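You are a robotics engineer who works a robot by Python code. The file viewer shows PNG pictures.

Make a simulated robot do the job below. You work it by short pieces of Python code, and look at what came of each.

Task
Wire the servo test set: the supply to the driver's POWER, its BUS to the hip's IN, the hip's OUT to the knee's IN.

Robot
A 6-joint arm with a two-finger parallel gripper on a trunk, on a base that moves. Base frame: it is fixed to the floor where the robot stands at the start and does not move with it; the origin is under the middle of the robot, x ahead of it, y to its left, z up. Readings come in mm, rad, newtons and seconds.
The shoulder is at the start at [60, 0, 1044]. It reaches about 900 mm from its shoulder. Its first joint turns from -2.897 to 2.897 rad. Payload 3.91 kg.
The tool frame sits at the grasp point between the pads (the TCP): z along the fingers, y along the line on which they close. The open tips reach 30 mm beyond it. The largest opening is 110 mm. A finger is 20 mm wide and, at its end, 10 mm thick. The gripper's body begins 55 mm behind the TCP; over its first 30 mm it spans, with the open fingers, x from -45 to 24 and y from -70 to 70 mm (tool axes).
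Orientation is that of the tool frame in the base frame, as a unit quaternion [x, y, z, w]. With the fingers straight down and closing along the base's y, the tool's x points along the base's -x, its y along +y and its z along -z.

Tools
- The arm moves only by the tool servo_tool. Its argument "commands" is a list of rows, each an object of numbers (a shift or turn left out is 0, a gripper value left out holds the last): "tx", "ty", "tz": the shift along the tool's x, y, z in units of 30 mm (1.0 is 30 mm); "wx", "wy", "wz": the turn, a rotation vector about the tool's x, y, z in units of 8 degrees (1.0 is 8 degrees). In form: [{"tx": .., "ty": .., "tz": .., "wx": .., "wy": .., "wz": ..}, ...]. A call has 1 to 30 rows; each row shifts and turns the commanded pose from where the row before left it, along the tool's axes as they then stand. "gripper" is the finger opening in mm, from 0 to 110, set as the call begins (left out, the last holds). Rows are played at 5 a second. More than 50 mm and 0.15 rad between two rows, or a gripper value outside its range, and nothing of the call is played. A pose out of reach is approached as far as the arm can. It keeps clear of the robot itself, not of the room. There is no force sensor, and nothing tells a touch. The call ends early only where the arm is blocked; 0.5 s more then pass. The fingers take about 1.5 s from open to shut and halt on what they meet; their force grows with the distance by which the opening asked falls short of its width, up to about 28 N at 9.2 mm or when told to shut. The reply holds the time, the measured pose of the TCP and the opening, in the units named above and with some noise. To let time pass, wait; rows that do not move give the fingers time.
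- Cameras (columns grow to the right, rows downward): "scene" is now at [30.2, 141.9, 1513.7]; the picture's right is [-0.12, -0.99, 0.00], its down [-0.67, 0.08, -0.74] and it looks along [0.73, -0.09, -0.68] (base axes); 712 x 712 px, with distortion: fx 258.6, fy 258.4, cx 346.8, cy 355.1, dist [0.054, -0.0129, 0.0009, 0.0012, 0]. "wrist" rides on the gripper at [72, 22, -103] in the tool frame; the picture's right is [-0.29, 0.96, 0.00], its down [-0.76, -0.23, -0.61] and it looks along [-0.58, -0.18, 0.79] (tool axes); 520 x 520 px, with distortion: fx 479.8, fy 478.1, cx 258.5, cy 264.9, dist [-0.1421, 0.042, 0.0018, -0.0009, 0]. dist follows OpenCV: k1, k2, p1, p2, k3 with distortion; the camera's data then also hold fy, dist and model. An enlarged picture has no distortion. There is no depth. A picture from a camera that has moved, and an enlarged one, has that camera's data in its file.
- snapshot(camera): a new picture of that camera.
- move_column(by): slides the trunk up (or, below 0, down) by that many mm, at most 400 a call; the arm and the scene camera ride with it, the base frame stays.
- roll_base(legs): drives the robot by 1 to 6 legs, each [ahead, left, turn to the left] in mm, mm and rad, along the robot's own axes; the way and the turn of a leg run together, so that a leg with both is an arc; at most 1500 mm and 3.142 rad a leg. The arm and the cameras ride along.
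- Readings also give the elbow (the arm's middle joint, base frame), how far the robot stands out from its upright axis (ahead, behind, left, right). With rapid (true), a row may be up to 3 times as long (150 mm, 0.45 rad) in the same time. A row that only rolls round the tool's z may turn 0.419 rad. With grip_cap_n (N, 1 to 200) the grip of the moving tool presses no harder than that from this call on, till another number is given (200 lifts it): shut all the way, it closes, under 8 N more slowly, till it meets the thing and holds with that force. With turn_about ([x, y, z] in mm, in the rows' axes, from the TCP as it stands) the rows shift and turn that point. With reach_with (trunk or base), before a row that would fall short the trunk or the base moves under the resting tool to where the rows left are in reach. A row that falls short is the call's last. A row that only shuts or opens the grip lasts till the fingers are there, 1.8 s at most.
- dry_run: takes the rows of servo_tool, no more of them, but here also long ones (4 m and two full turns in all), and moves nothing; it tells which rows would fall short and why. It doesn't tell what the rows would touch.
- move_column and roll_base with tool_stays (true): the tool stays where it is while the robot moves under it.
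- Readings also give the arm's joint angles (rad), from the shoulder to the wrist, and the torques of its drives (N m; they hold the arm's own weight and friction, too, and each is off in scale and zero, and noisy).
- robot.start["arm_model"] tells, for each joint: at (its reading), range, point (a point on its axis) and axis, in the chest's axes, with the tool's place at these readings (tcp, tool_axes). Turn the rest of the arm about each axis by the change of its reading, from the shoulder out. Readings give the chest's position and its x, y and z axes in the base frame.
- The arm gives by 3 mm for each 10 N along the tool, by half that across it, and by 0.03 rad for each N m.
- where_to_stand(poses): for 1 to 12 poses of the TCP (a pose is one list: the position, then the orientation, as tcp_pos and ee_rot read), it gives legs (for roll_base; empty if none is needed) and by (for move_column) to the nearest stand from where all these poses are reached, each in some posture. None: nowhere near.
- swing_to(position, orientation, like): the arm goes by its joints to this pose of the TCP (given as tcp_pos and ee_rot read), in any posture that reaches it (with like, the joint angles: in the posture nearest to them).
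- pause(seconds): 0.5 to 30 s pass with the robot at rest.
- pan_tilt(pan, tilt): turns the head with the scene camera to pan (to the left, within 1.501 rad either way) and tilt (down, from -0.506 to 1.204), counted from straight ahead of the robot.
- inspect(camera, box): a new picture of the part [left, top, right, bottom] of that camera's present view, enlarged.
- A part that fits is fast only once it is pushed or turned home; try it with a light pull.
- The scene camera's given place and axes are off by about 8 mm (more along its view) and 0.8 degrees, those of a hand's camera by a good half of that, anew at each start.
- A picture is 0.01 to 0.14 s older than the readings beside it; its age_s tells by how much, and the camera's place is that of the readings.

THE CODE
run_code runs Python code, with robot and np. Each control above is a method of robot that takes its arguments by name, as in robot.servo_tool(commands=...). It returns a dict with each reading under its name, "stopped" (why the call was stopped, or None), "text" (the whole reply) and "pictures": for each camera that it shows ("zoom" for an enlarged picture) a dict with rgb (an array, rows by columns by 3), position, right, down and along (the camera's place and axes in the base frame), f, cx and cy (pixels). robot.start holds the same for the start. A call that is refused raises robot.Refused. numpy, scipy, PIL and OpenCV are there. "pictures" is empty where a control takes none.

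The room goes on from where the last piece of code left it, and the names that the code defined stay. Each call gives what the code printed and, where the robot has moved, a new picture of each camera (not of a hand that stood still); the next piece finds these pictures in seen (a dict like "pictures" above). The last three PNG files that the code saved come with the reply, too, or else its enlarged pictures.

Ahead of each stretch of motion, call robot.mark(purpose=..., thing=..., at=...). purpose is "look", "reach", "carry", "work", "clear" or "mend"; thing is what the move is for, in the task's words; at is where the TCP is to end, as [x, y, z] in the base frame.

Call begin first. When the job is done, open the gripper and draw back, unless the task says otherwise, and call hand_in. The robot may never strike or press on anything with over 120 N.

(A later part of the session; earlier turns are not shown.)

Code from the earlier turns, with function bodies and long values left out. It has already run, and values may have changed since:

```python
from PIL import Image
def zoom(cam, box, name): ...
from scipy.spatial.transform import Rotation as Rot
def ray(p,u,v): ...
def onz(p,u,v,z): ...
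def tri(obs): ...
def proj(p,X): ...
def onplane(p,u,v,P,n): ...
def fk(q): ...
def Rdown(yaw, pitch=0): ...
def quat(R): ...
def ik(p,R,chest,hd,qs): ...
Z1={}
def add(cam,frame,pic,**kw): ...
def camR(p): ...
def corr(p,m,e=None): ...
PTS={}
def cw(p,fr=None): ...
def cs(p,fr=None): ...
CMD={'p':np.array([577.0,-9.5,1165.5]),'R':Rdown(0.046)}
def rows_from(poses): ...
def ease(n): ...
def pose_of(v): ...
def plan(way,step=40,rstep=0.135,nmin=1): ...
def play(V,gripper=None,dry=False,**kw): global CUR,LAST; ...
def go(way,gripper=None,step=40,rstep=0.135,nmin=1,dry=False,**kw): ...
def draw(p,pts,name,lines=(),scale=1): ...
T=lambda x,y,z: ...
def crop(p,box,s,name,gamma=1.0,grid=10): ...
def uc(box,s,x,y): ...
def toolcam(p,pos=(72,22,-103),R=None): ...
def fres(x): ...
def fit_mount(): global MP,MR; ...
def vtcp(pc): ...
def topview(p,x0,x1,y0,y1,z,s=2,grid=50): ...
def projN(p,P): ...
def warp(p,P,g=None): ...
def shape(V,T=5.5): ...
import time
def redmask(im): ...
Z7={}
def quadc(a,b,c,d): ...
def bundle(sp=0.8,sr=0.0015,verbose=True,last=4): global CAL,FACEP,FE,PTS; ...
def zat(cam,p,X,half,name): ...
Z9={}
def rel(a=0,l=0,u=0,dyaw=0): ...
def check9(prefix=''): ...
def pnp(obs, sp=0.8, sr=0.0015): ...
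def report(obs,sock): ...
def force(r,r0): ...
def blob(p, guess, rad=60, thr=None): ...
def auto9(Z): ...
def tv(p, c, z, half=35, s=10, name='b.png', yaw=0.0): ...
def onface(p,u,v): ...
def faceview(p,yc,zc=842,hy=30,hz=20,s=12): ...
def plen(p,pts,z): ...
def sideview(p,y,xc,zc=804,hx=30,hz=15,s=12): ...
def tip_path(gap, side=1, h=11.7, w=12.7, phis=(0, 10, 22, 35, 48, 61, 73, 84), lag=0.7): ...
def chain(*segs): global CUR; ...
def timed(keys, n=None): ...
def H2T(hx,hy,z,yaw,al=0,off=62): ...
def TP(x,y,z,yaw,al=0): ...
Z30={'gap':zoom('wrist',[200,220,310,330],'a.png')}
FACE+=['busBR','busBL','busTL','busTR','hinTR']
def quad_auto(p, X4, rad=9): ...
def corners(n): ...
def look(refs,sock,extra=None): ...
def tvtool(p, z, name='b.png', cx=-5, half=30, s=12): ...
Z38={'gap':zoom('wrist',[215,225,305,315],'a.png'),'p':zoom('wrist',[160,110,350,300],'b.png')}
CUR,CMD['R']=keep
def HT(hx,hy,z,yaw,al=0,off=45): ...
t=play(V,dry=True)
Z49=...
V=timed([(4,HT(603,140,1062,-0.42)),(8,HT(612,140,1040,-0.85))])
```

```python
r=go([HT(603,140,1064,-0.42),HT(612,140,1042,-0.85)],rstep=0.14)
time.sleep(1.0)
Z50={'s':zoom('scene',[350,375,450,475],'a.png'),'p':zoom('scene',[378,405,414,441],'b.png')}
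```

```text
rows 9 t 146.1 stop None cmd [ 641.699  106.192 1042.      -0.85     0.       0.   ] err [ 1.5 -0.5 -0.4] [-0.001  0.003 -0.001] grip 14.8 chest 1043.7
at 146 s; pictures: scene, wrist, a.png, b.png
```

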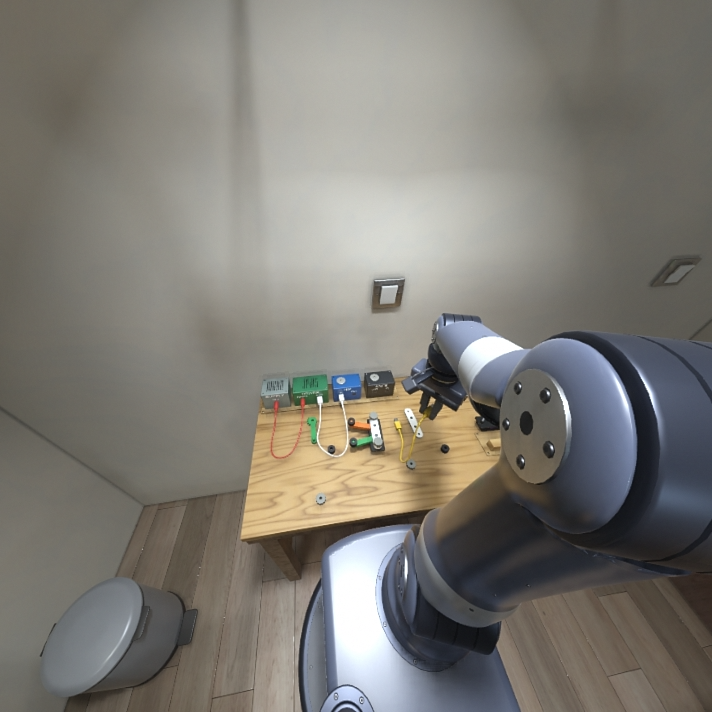

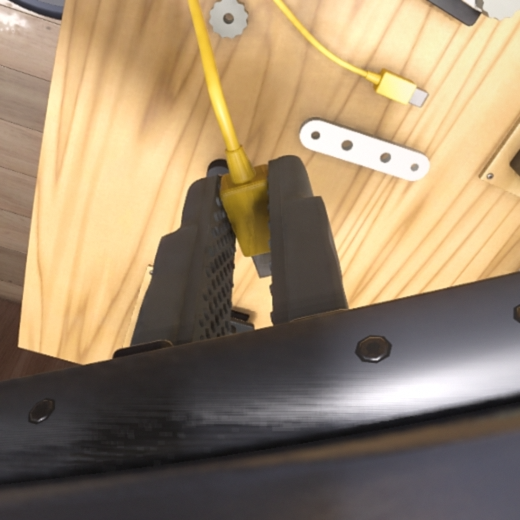

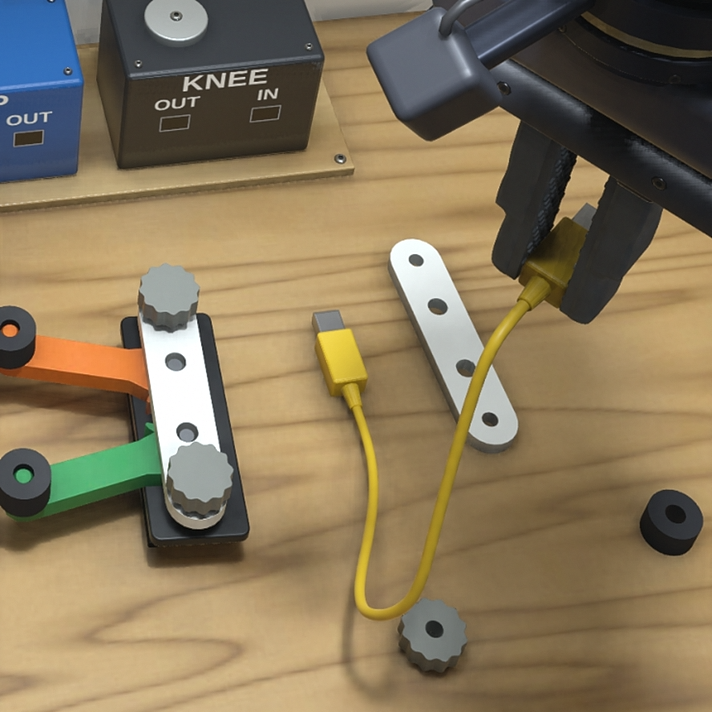

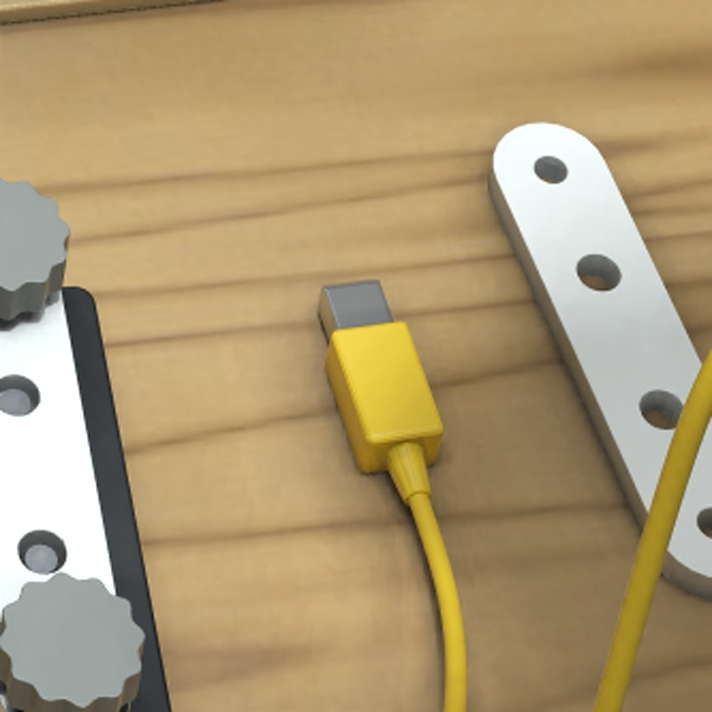

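```python
h=PTS['hout'];print(h)
tgt=TP(h[0]-35.9,h[1]-1.49+3.1,866.4,0.042)
V=timed([(5,TP(715,118,1030,-0.4)),(10,TP(790,150,990,0.0)),(15,TP(808,222,925,0.042)),(19,TP(809,247,878,0.042)),(22,tgt)])
t=play(V,dry=True);print(t)
if t.startswith('every'):
    r=play(V);F0=r
    time.sleep(0.8)
    w=robot.snapshot(camera='wrist')['pictures']['wrist']
    Z51={'gap':zoom('wrist',[215,225,305,315],'a.png')}
    Z51['ko']=zat('wrist',cw(w),PTS['kout'],45,'b.png')
    Z51['p']=zoom('wrist',[160,110,350,300],'d.png')
    Z51['R']=zoom('wrist',[330,150,520,340],'c.png')
```

```text
[854.5352 248.2454 835.6501]
max step 22.4 0.118
every row is in reach
rows 22 t 151.0 stop None cmd [818.635 249.855 866.4     0.042   0.      0.   ] err [ 2.6 -1.4 -1.3] [-0.002 -0.    -0.004] grip 14.8 chest 1044.8
at 151 s; pictures: scene, wrist, b.png, d.png, c.png
```

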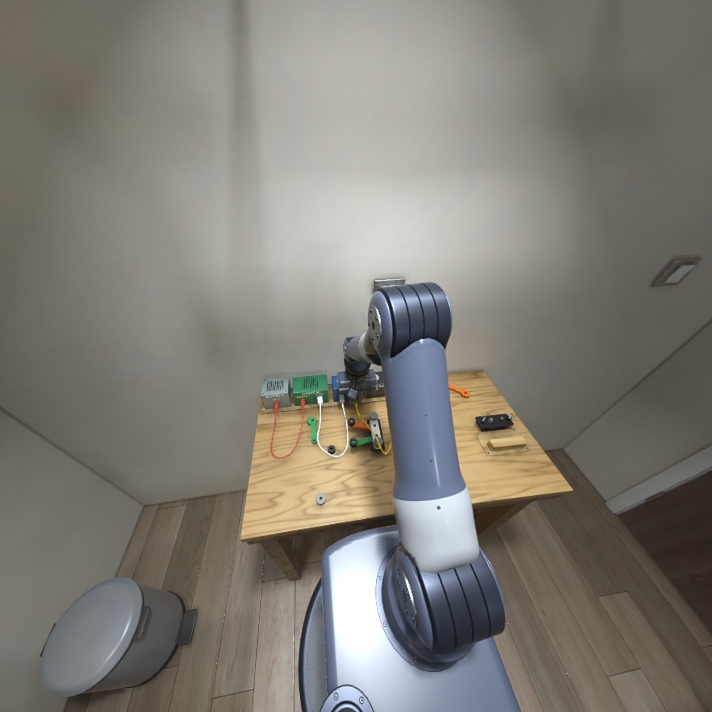

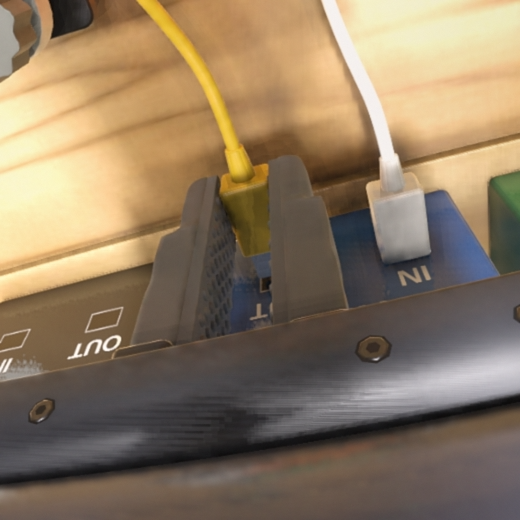

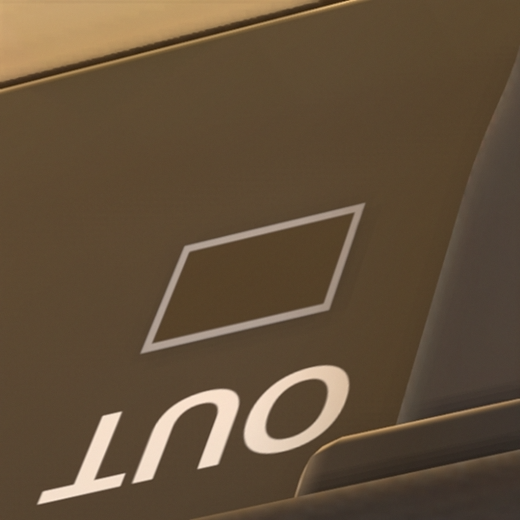

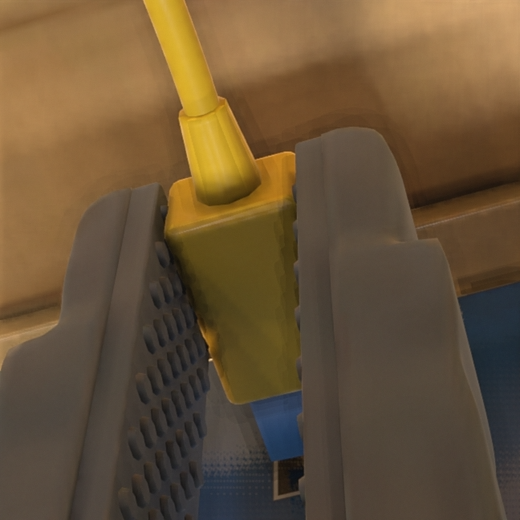

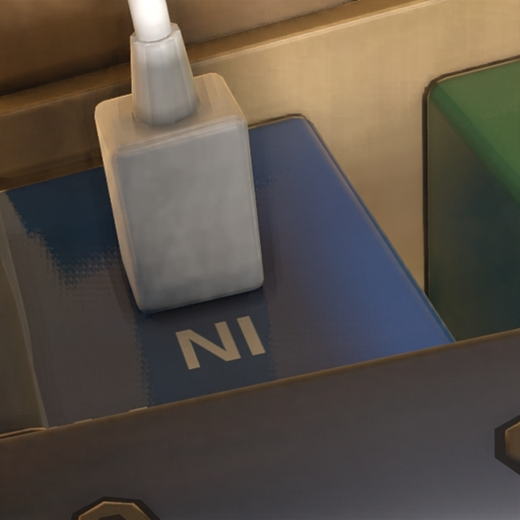

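```python
Image.fromarray(Z51['gap']['rgb']).save('a.png')
Z51['I']=zoom('wrist',[370,230,460,320],'b.png')
Z51['ki']=zoom('wrist',[0,295,90,385],'c.png')
print(quad_auto(Z51['ko'],corners('kout')))
```

```text
[[184.1614 245.3369]
 [364.8429 202.3274]
 [328.6407 309.6685]
 [139.6356 353.3028]]
at 151 s; pictures: a.png, b.png, c.png
```

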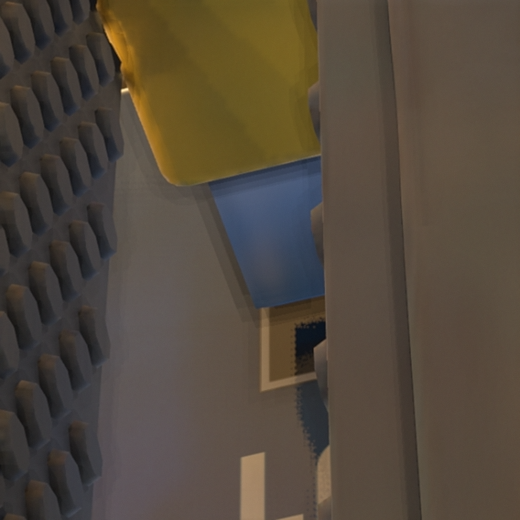

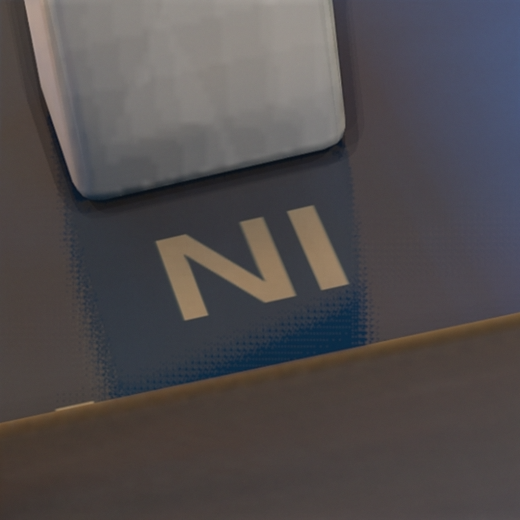

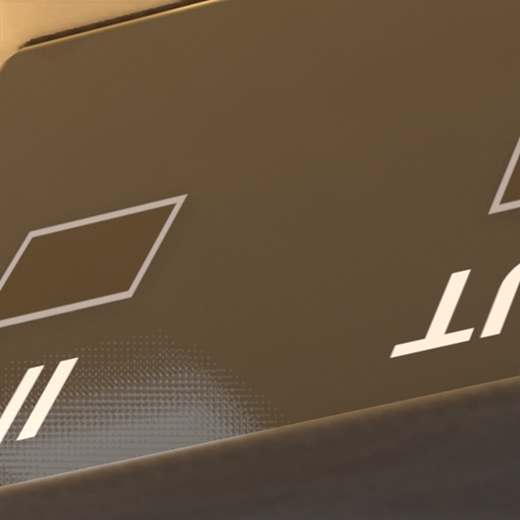

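```python
add('w','w51',Z51['ko'],koBR=(184.2,245.3),koBL=(364.8,202.3),koTL=(328.6,309.7),kout=quadc((184.2,245.3),(364.8,202.3),(328.6,309.7),(139.6,353.3)))
add('w','w51',Z51['ki'],kiBR=(31,231),kiBL=(188,194),kiTL=(132,297))
add('w','w51',Z51['gap'],hoTR=(261,391));add('w','w51',Z51['I'],Ib=(314,205),It=(349,285),Nt=(184,320))
add('w','w30',Z30['kout'],koBR=(49,239),koBL=(206,201),koTL=(151,304))
add('w','w38',Z38['hin'],Ib=(291,337),It=(274,398),Nt=(177,418));add('w','w38',Z38['ho'],hoBR=(20,203),hoBL=(177,165),hoTL=(122,267));add('w','w38',Z38['gap'],busTR=(265,381))
add('w','w38',Z38['P'],Pb=(399,185),Pt=(446,250));add('w','w9',Z9['pow'],Pb=(437,310),Pt=(415,380))
add('w','w7',Z7['hip'],hoTR=(122,249),hoBR=(140,216),hoBL=(194,203),hoTL=(177,236))
add('w','w1',Z1['kn'],kiBR=(231,211),kiBL=(295,198),kiTL=(308,226))
FACE+=['koBR','koBL','koTL','kiBR','kiBL','kiTL','hoTR','hoBR','hoBL','hoTL','Ib','It','Nt','Pb','Pt']
bundle()
vp,vR=vtcp(cw(Z51['gap'],'w51'));print('vtcp-cmd',vp-CUR[:3],Rot.from_matrix(vR@Rdown(FACEP[1]).T).as_rotvec())
for n in ['hout','hoTR','kin','kiBR','kiTL','kout']: print(n,PTS[n].round(2),(vR.T@(PTS[n]-vp)).round(2))
q=toolcam(Z51['gap'],MP,MR);print(onz(q,210,183,22.4),onz(q,255,308,22.4))
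q=toolcam(Z38['gap'],MP,MR);print(onz(q,208,173,22.4),onz(q,254,299,22.4))
vp_,vR_=vtcp(cw(Z38['gap'],'w38'));print('w38 busTR',vR_.T@(PTS['busTR']-vp_))
```

```text
rms px 0.36 face [843.9371   0.0434] [ 2.3798 -0.0268  0.8816 -0.0022 -0.0017 -0.0018]
w20 [ 0.9497  0.2939 -0.7616  0.0004 -0.001  -0.0001]
w30 [ 0.2615  0.575  -0.6779  0.0007 -0.0001 -0.0005]
w38 [-0.9468  0.0753  0.6041 -0.0003 -0.0002  0.0006]
w51 [-0.7571  1.2538  0.2097  0.0004  0.0001  0.    ]
mount [  72.0838   24.0445 -105.5991    0.5724] [-0.1 -0.4 -0.   0.1 -0.1 -0.4  0.2  0.6]
vtcp-cmd [ 3.444  -2.6688 -4.6006] [-0.0011  0.0002 -0.0046]
hout [855.   248.15 835.66] [-32.94  -0.29  26.13]
hoTR [855.3  241.23 840.99] [-32.97  -7.22  20.81]
kin [859.94 134.52 835.58] [ -33.47 -114.02   26.33]
kiBR [860.24 127.54 830.64] [ -33.49 -121.01   31.28]
kiTL [859.69 141.6  841.2 ] [ -33.49 -106.94   20.7 ]
kout [858.03 178.33 835.86] [-33.26 -70.17  26.01]
[-18.1816  -5.861   22.4   ] [-27.8649  -6.0542  22.4   ]
[-17.4623  -5.7576  22.4   ] [-27.1833  -5.9116  22.4   ]
w38 busTR [-32.897   -6.9245  21.6118]
at 151 s; pictures: none, as the robot has not moved
```

```python
robot.mark(purpose='work',thing='yellow plug into the hip OUT socket',at=[839,251,867])
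r=go([rel(2.5,0.2,0.3),rel(9.3,0.2,0.3)],step=2.8);f=force(r,F0);print(f)
Z52={'gap':zoom('wrist',[215,215,305,305],'a.png')}
if f[0]<6.5:
    r=go([rel(15.7)],step=4);print(force(r,F0))
    Z52['gap2']=zoom('wrist',[215,215,305,305],'b.png')
    Z52['s']=zoom('scene',[300,385,400,485],'c.png')
```

```text
rows 5 t 152.3 stop None cmd [827.919 250.441 866.7     0.042   0.      0.   ] err [ 2.  -0.2 -0.1] [-0.002  0.002 -0.004] grip 14.8 chest 1044.8
[ 2.1  0.2 -1. ]
rows 6 t 153.6 stop None cmd [843.605 251.092 866.7     0.042   0.      0.   ] err [-5.5 -1.1 -0.3] [-0.005  0.024 -0.002] grip 14.8 chest 1043.2
[21.5  1.5 -3.5]
at 154 s; pictures: scene, wrist, a.png, b.png, c.png
```

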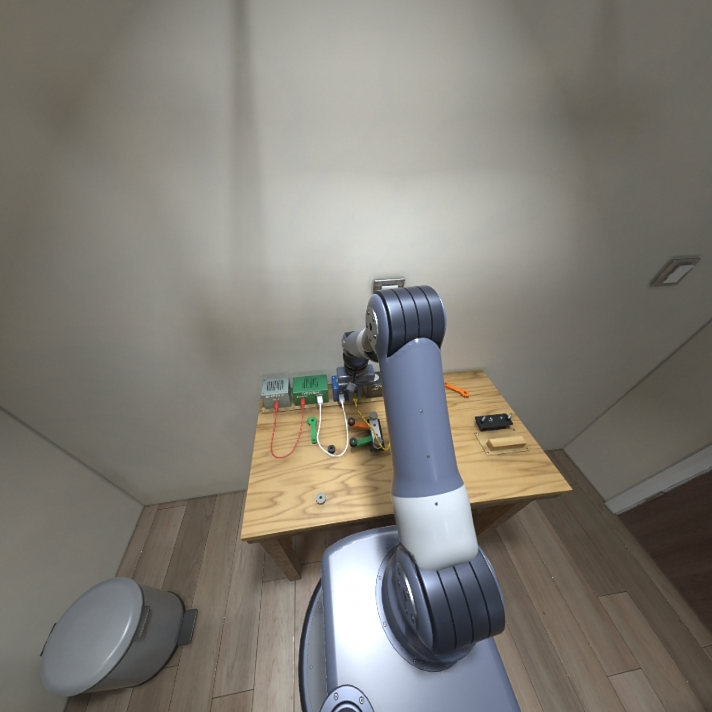

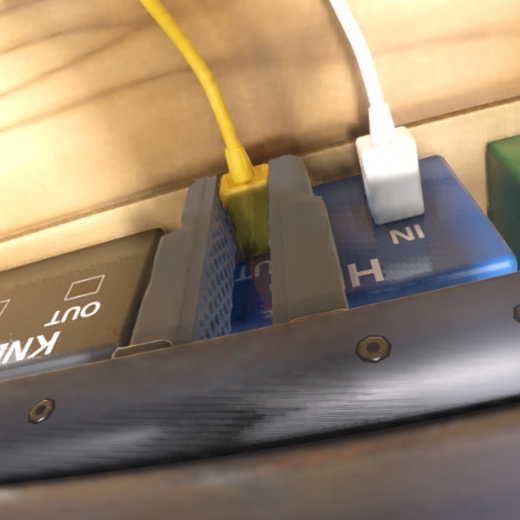

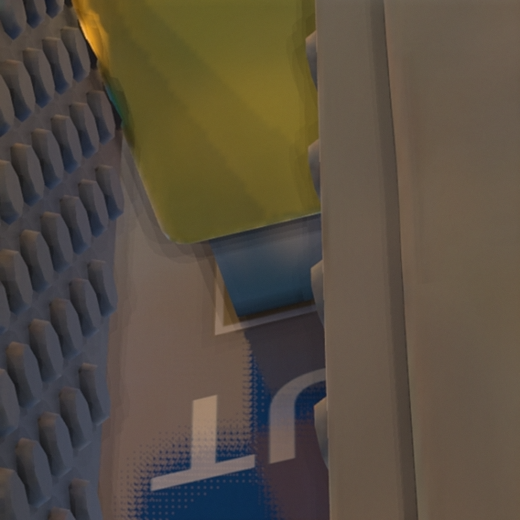

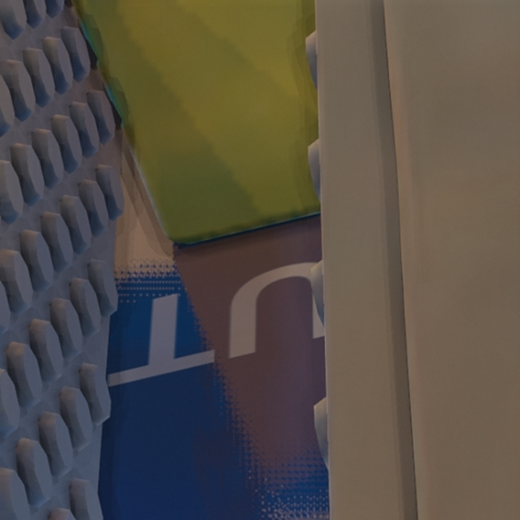

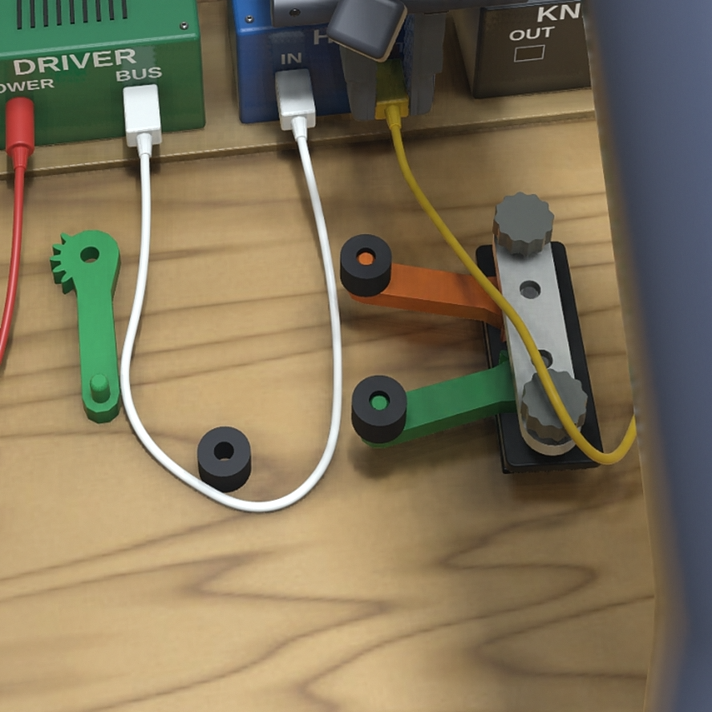

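```python
r=go([rel(-11.3)],step=4);f=force(r,F0);print(f)
Z53={'gap':zoom('wrist',[215,215,305,305],'c.png')}
Image.fromarray(np.hstack([Z52['gap2']['rgb'],Z53['gap']['rgb']])).save('c.png')
q=cs(Z50['p']);a=onz(q,372,324,808.9);b=onz(q,404,438,808.9);print(a,b,np.arctan2(*(a-b)[1::-1]))
```

```text
rows 4 t 154.7 stop None cmd [832.315 250.624 866.7     0.042   0.      0.   ] err [ 4.5  0.1 -1. ] [ 0.    -0.004 -0.002] grip 14.8 chest 1044.2
[-3.2 -0.1  0.9]
[757.3679 121.2073 808.9   ] [731.4218 120.9576 808.9   ] 0.009625777180924446
at 155 s; pictures: scene, wrist, c.png
```

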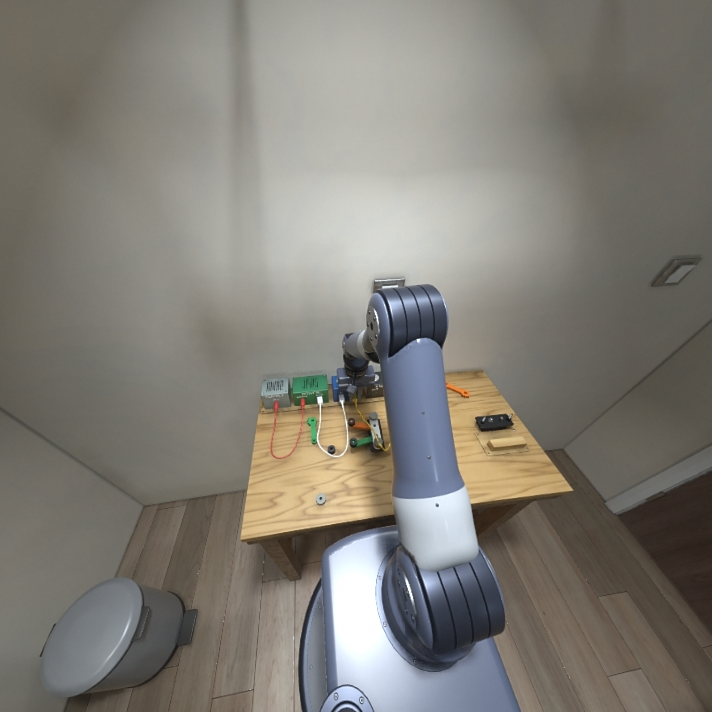

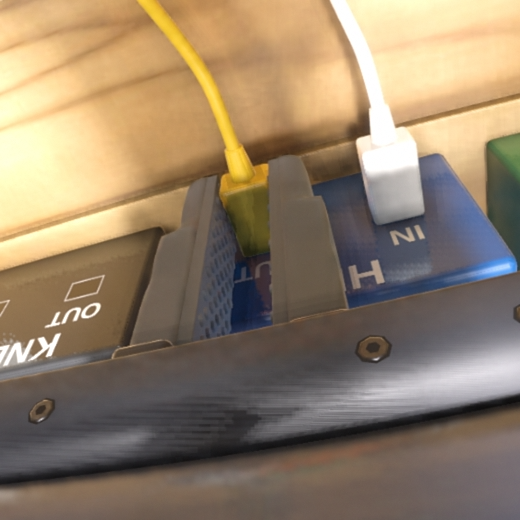

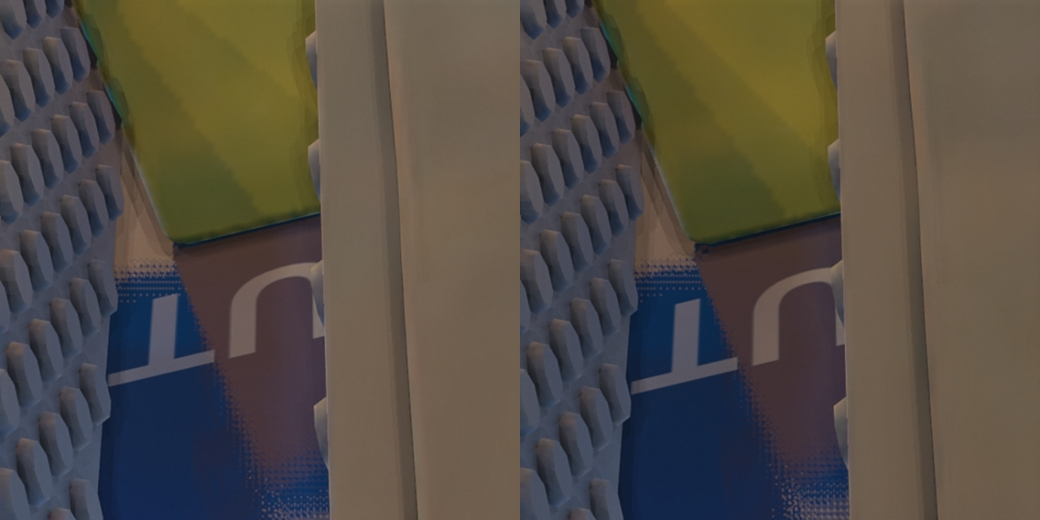

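```python
robot.mark(purpose='clear',thing='yellow plug in the hip',at=[822,240,905])
r=robot.servo_tool(commands=[{}],gripper=25)
robot.mark(purpose='reach',thing='yellow bus lead, second plug',at=[739,123,833])
r=go([[827,249,895,0.04],[795,185,920,0.03],[748,128,900,0.01],[739,123,866,0.01]],step=32)
Z54={'pre':zoom('wrist',[140,50,360,270],'a.png')}
tvtool(Z54['pre'],CUR[2]-4.4-808.9,half=40,s=9)
```

```text
rows 10 t 158.7 stop None cmd [739.   123.   866.     0.01   0.     0.  ] err [ 1.6 -1.4 -1.8] [-0.004 -0.     0.002] grip 24.8 chest 1042.8
at 159 s; pictures: scene, wrist, a.png, b.png
```

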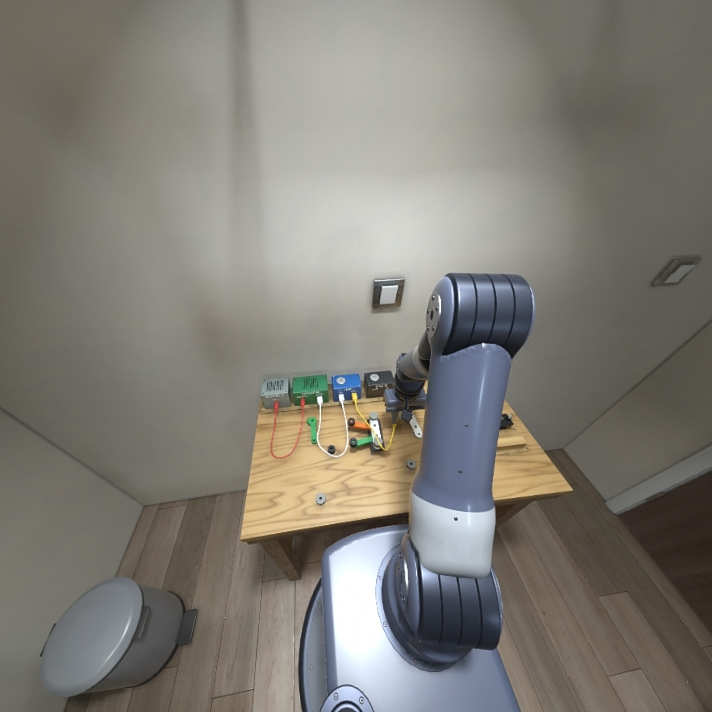

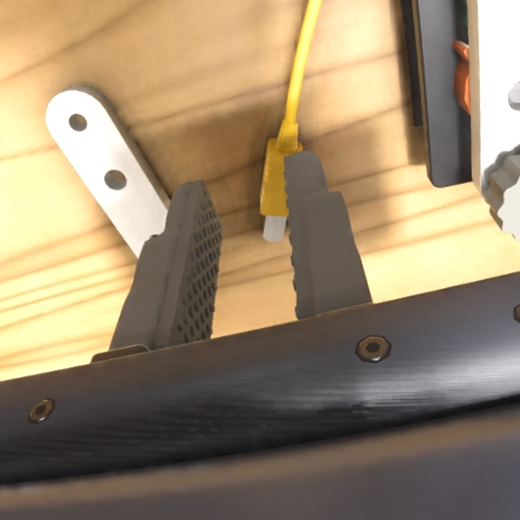

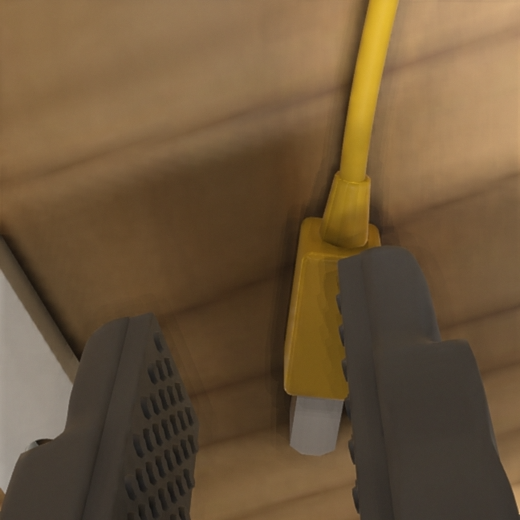

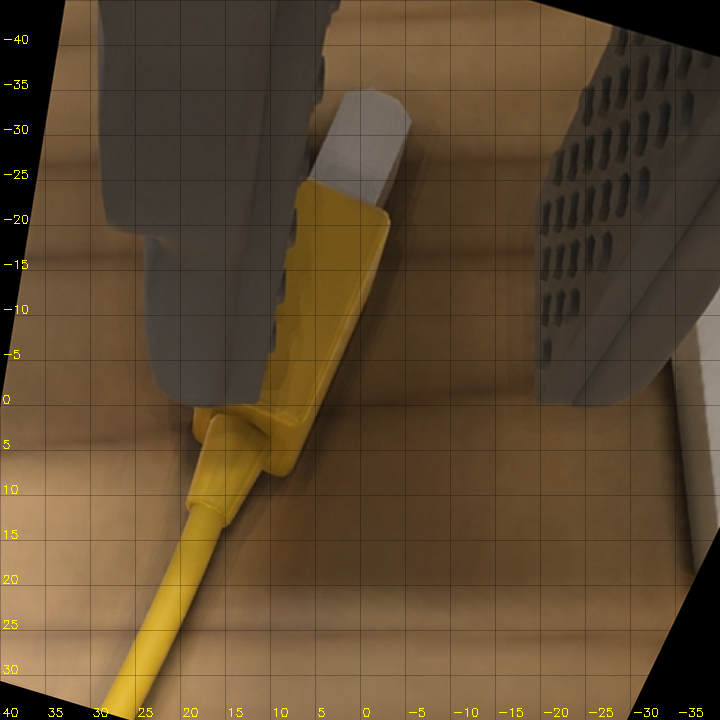

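```python
w=robot.snapshot(camera='wrist')['pictures']['wrist']
for z in (815,822,830): print('plate corner',z,onz(cw(w),434,187,z).round())
v=CUR.copy();v[:3]+=CMD['R']@np.array([-9.2,8.5,0]);v[3]-=0.40;v[2]=848
v1=v.copy();v1[2]=854;v1[3]+=0.05
r=go([v1,v],gripper=19,step=8,rstep=0.12)
Z55={'pre':zoom('wrist',[150,90,340,280],'a.png')}
tvtool(Z55['pre'],CUR[2]-4.4-811.3)
```

```text
plate corner 815 [766. 183. 815.]
plate corner 822 [762. 181. 822.]
plate corner 830 [757. 179. 830.]
rows 5 t 160.3 stop None cmd [748.115 131.592 848.     -0.39    0.      0.   ] err [ 1.6 -0.7 -0.1] [-0.    -0.002 -0.002] grip 19.0 chest 1042.8
at 160 s; pictures: scene, wrist, a.png, b.png
```

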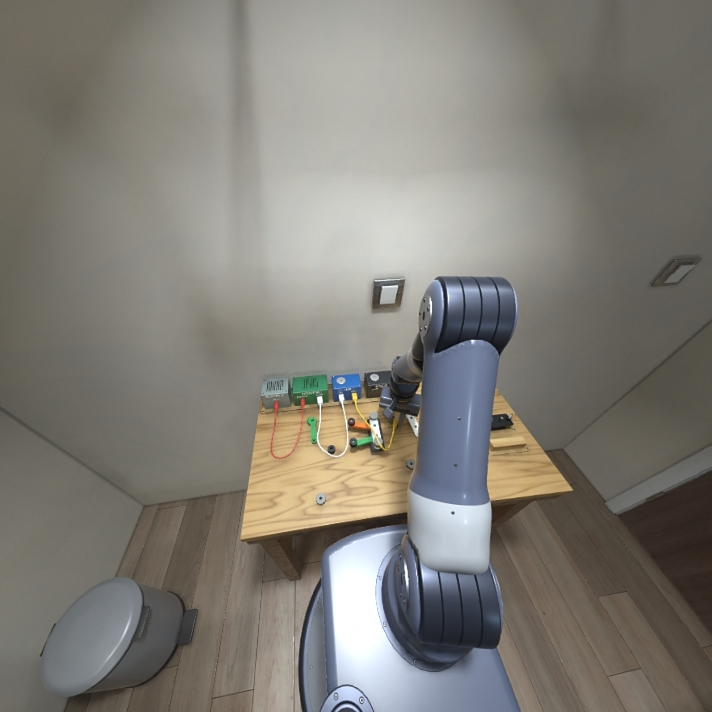

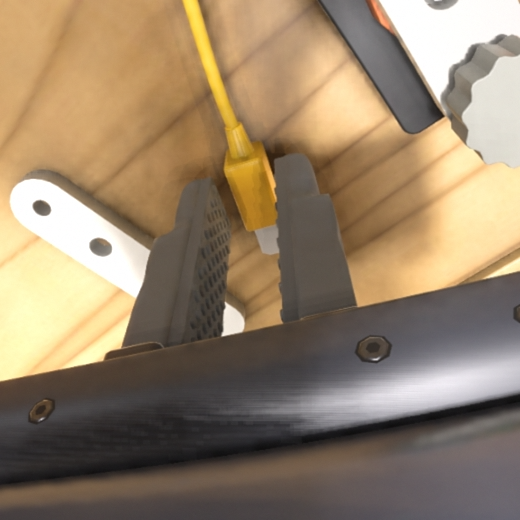

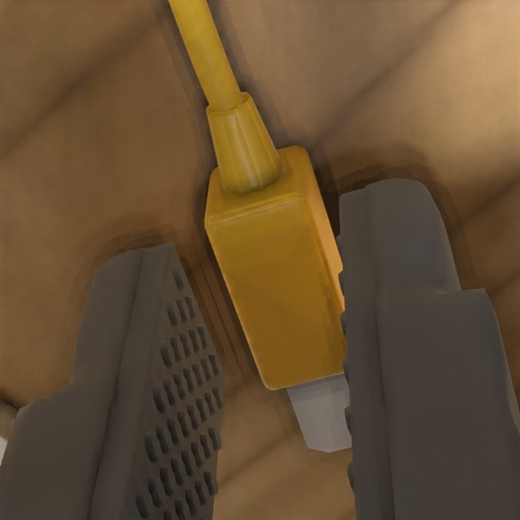

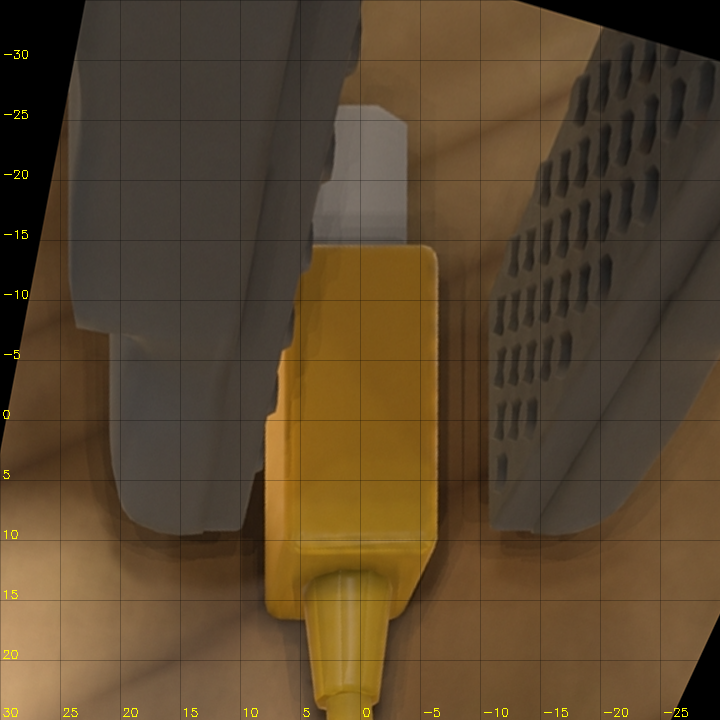

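```python
robot.mark(purpose='work',thing='yellow plug: tip it onto its flat side',at=[757,154,846])
v2=CUR.copy();v2[2]=842;v1=CUR.copy();v1[2]=844
keep=CUR.copy();CUR=v2.copy();V=tip_path(3.1,side=1,phis=(0,10,22,35,48,61,75));CUR=keep
r=play(np.vstack([v1,v2,V]))
time.sleep(0.8)
Z56={'pre':zoom('wrist',[150,90,340,280],'a.png')}
tvtool(Z56['pre'],CUR[2]-4.4-808.9)
```

```text
rows 9 t 162.5 stop None cmd [757.321 153.988 845.895  -0.39    0.      0.   ] err [ 3.7 -0.8  0.6] [-0.    -0.002 -0.002] grip 19.0 chest 1042.8
at 163 s; pictures: scene, wrist, a.png, b.png
```

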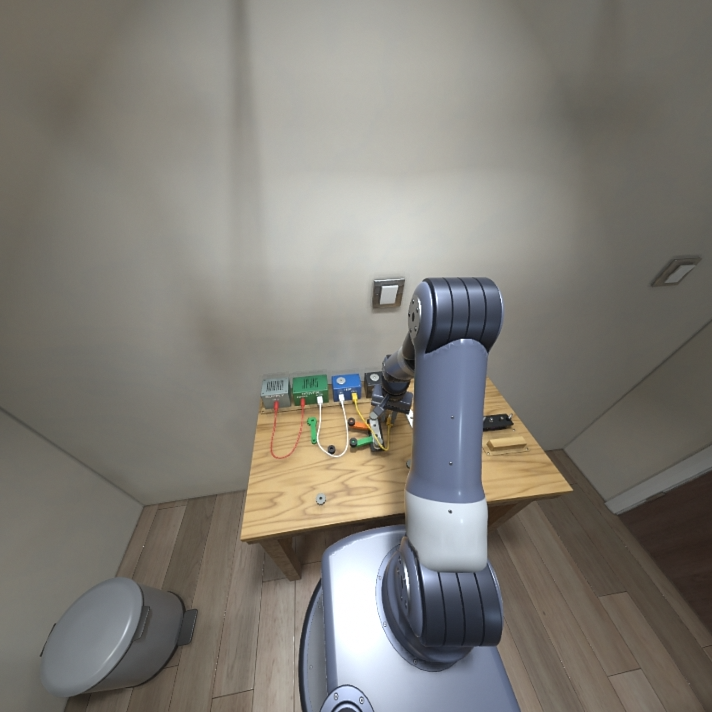

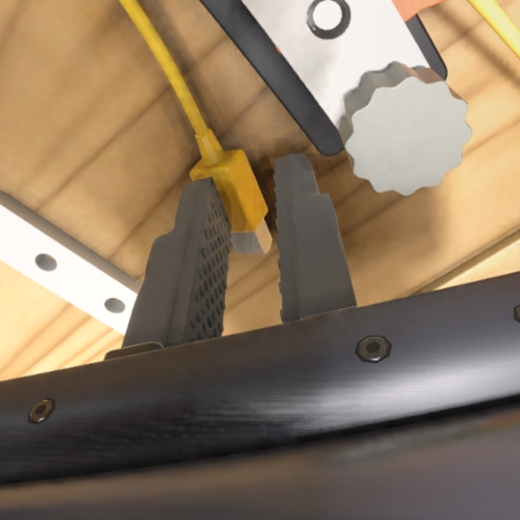

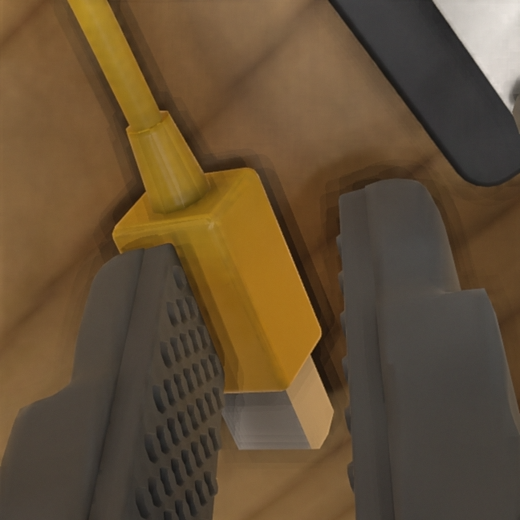

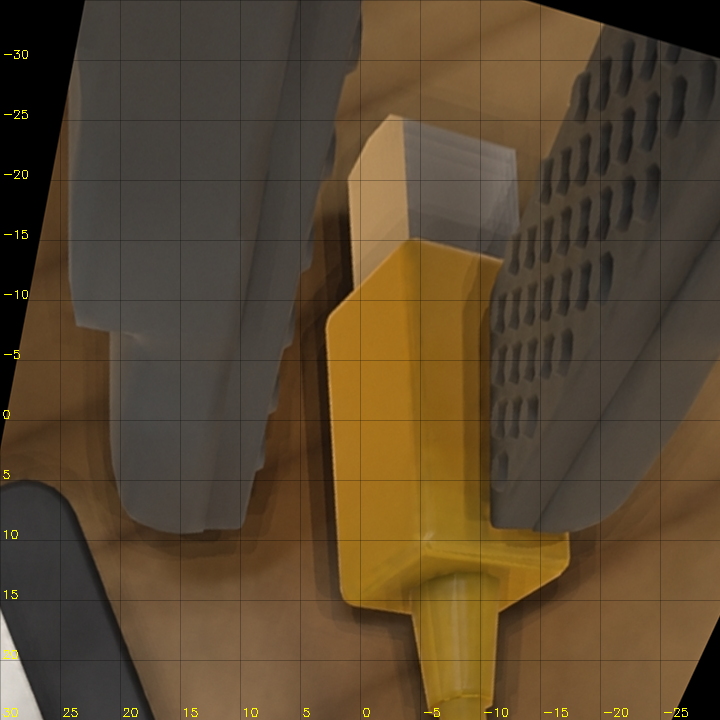

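```python
v1=CUR.copy();v1[:3]+=CMD['R']@np.array([-0.5,2.8,0.2])
v2=v1.copy();v2[2]+=2.6
r=play(np.vstack([v1,v1*0.6+v2*0.4,v2]))
time.sleep(0.8)
Z57={'pre':zoom('wrist',[150,90,340,280],'a.png')}
tvtool(Z57['pre'],CUR[2]-4.8-808.9)
```

```text
rows 3 t 163.5 stop None cmd [758.848 156.387 848.295  -0.39    0.      0.   ] err [ 1.3 -0.6  0.1] [-0.    -0.002 -0.002] grip 19.0 chest 1042.8
at 164 s; pictures: scene, wrist, a.png, b.png
```

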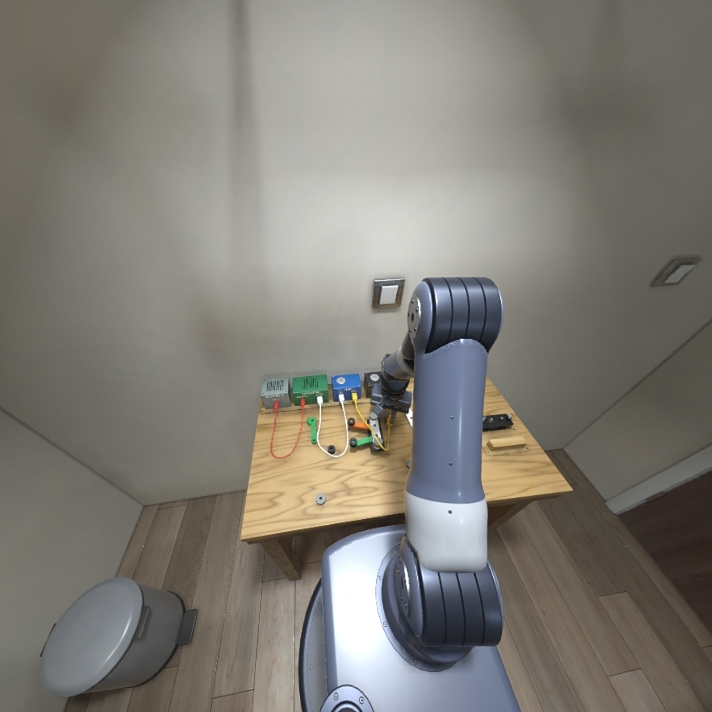

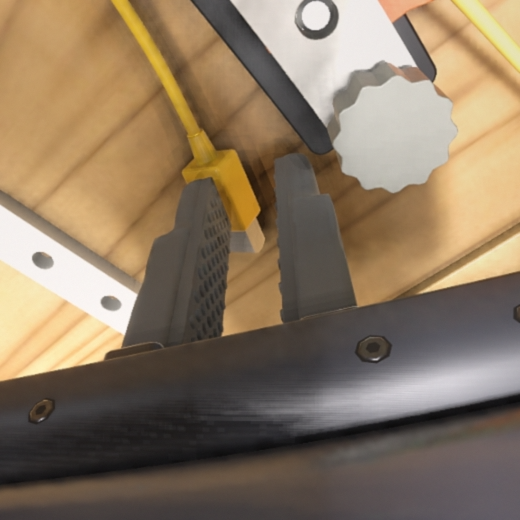

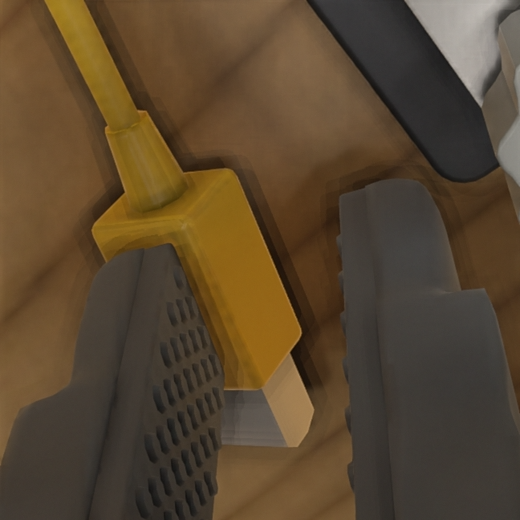

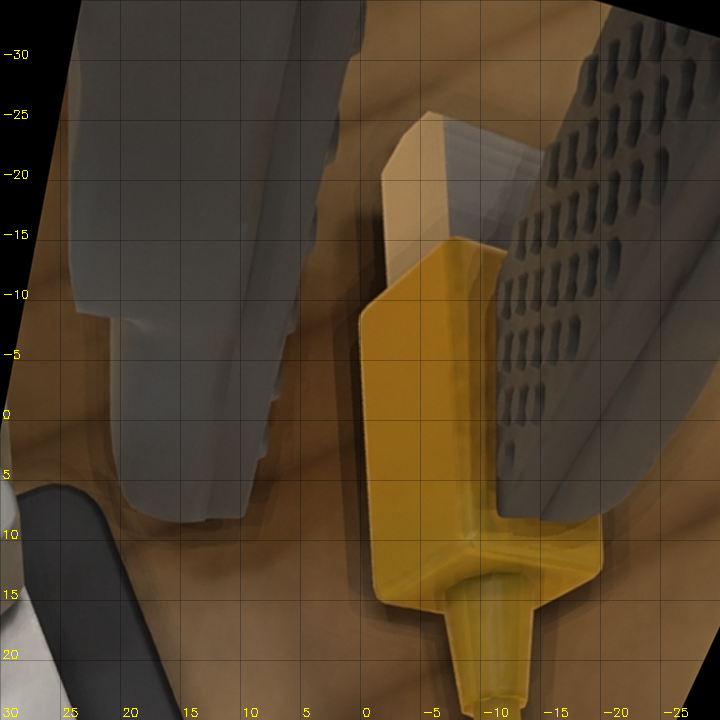

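```python
robot.mark(purpose='mend',thing='yellow plug: tip it to the right onto its flat side',at=[740,110,846])
v=CUR.copy();v[:3]+=CMD['R']@np.array([0,-24.3,0.3])
r=go([v],step=6)
time.sleep(0.8)
Z58={'pre':zoom('wrist',[150,90,340,280],'a.png')}
tvtool(Z58['pre'],CUR[2]-4.4-811.3)
```

```text
rows 6 t 165.0 stop None cmd [749.609 133.912 847.995  -0.39    0.      0.   ] err [ 1.4  0.4 -1.5] [-0.    -0.002 -0.002] grip 19.0 chest 1042.8
at 165 s; pictures: scene, wrist, a.png, b.png
```

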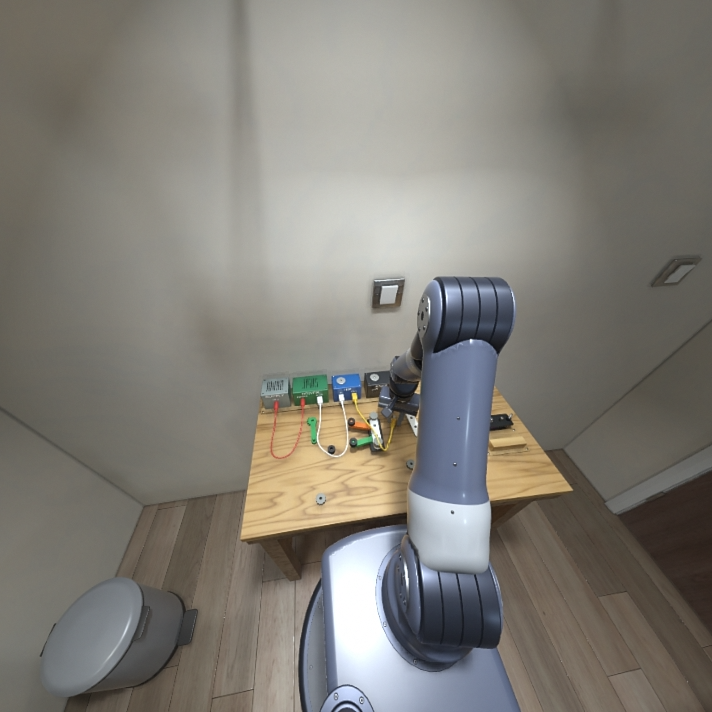

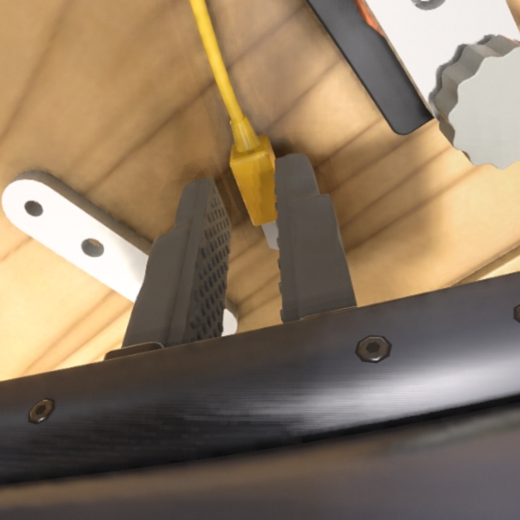

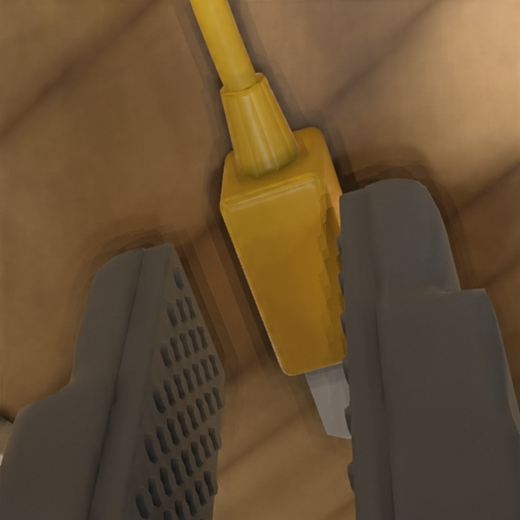

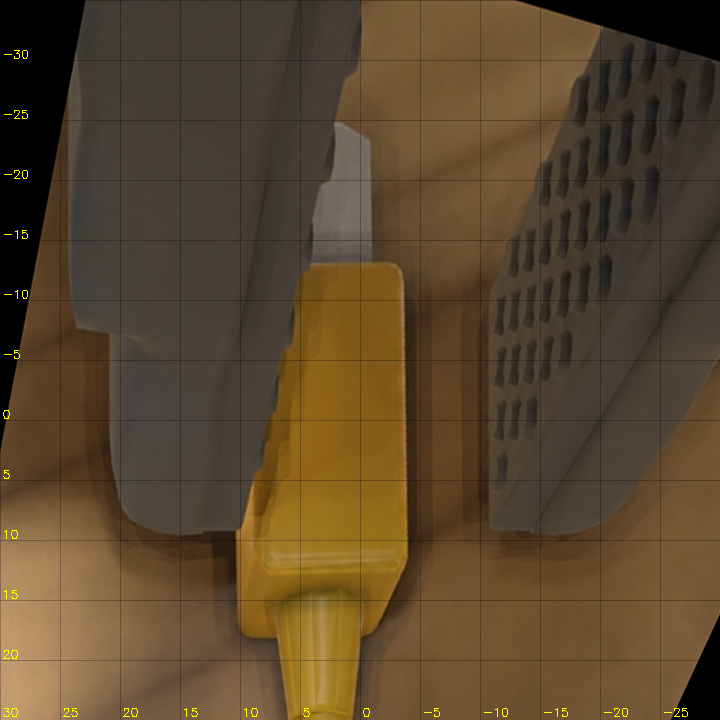

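```python
v1=CUR.copy();v1[:3]+=CMD['R']@np.array([1.5,2.4,1.0])
v2=v1.copy();v2[2]=842
keep=CUR.copy();CUR=v2.copy();V=tip_path(2.9,side=-1,phis=(0,10,22,35,48,61,73,82));CUR=keep
v3=V[-1].copy();v3[2]+=2.5
r=play(np.vstack([v1,(v1+v2)/2,v2,V,v3]))
time.sleep(0.8)
Z59={'pre':zoom('wrist',[190,80,400,290],'a.png')}
Z59['s']=zoom('scene',[378,402,422,446],'c.png')
tvtool(Z59['pre'],CUR[2]-4.8-808.9,half=36,s=10)
```

```text
rows 12 t 167.7 stop None cmd [739.318 112.822 847.305  -0.39    0.      0.   ] err [ 1.3 -0.  -0.6] [-0.    -0.002 -0.002] grip 19.0 chest 1042.7
at 168 s; pictures: scene, wrist, a.png, c.png, b.png
```

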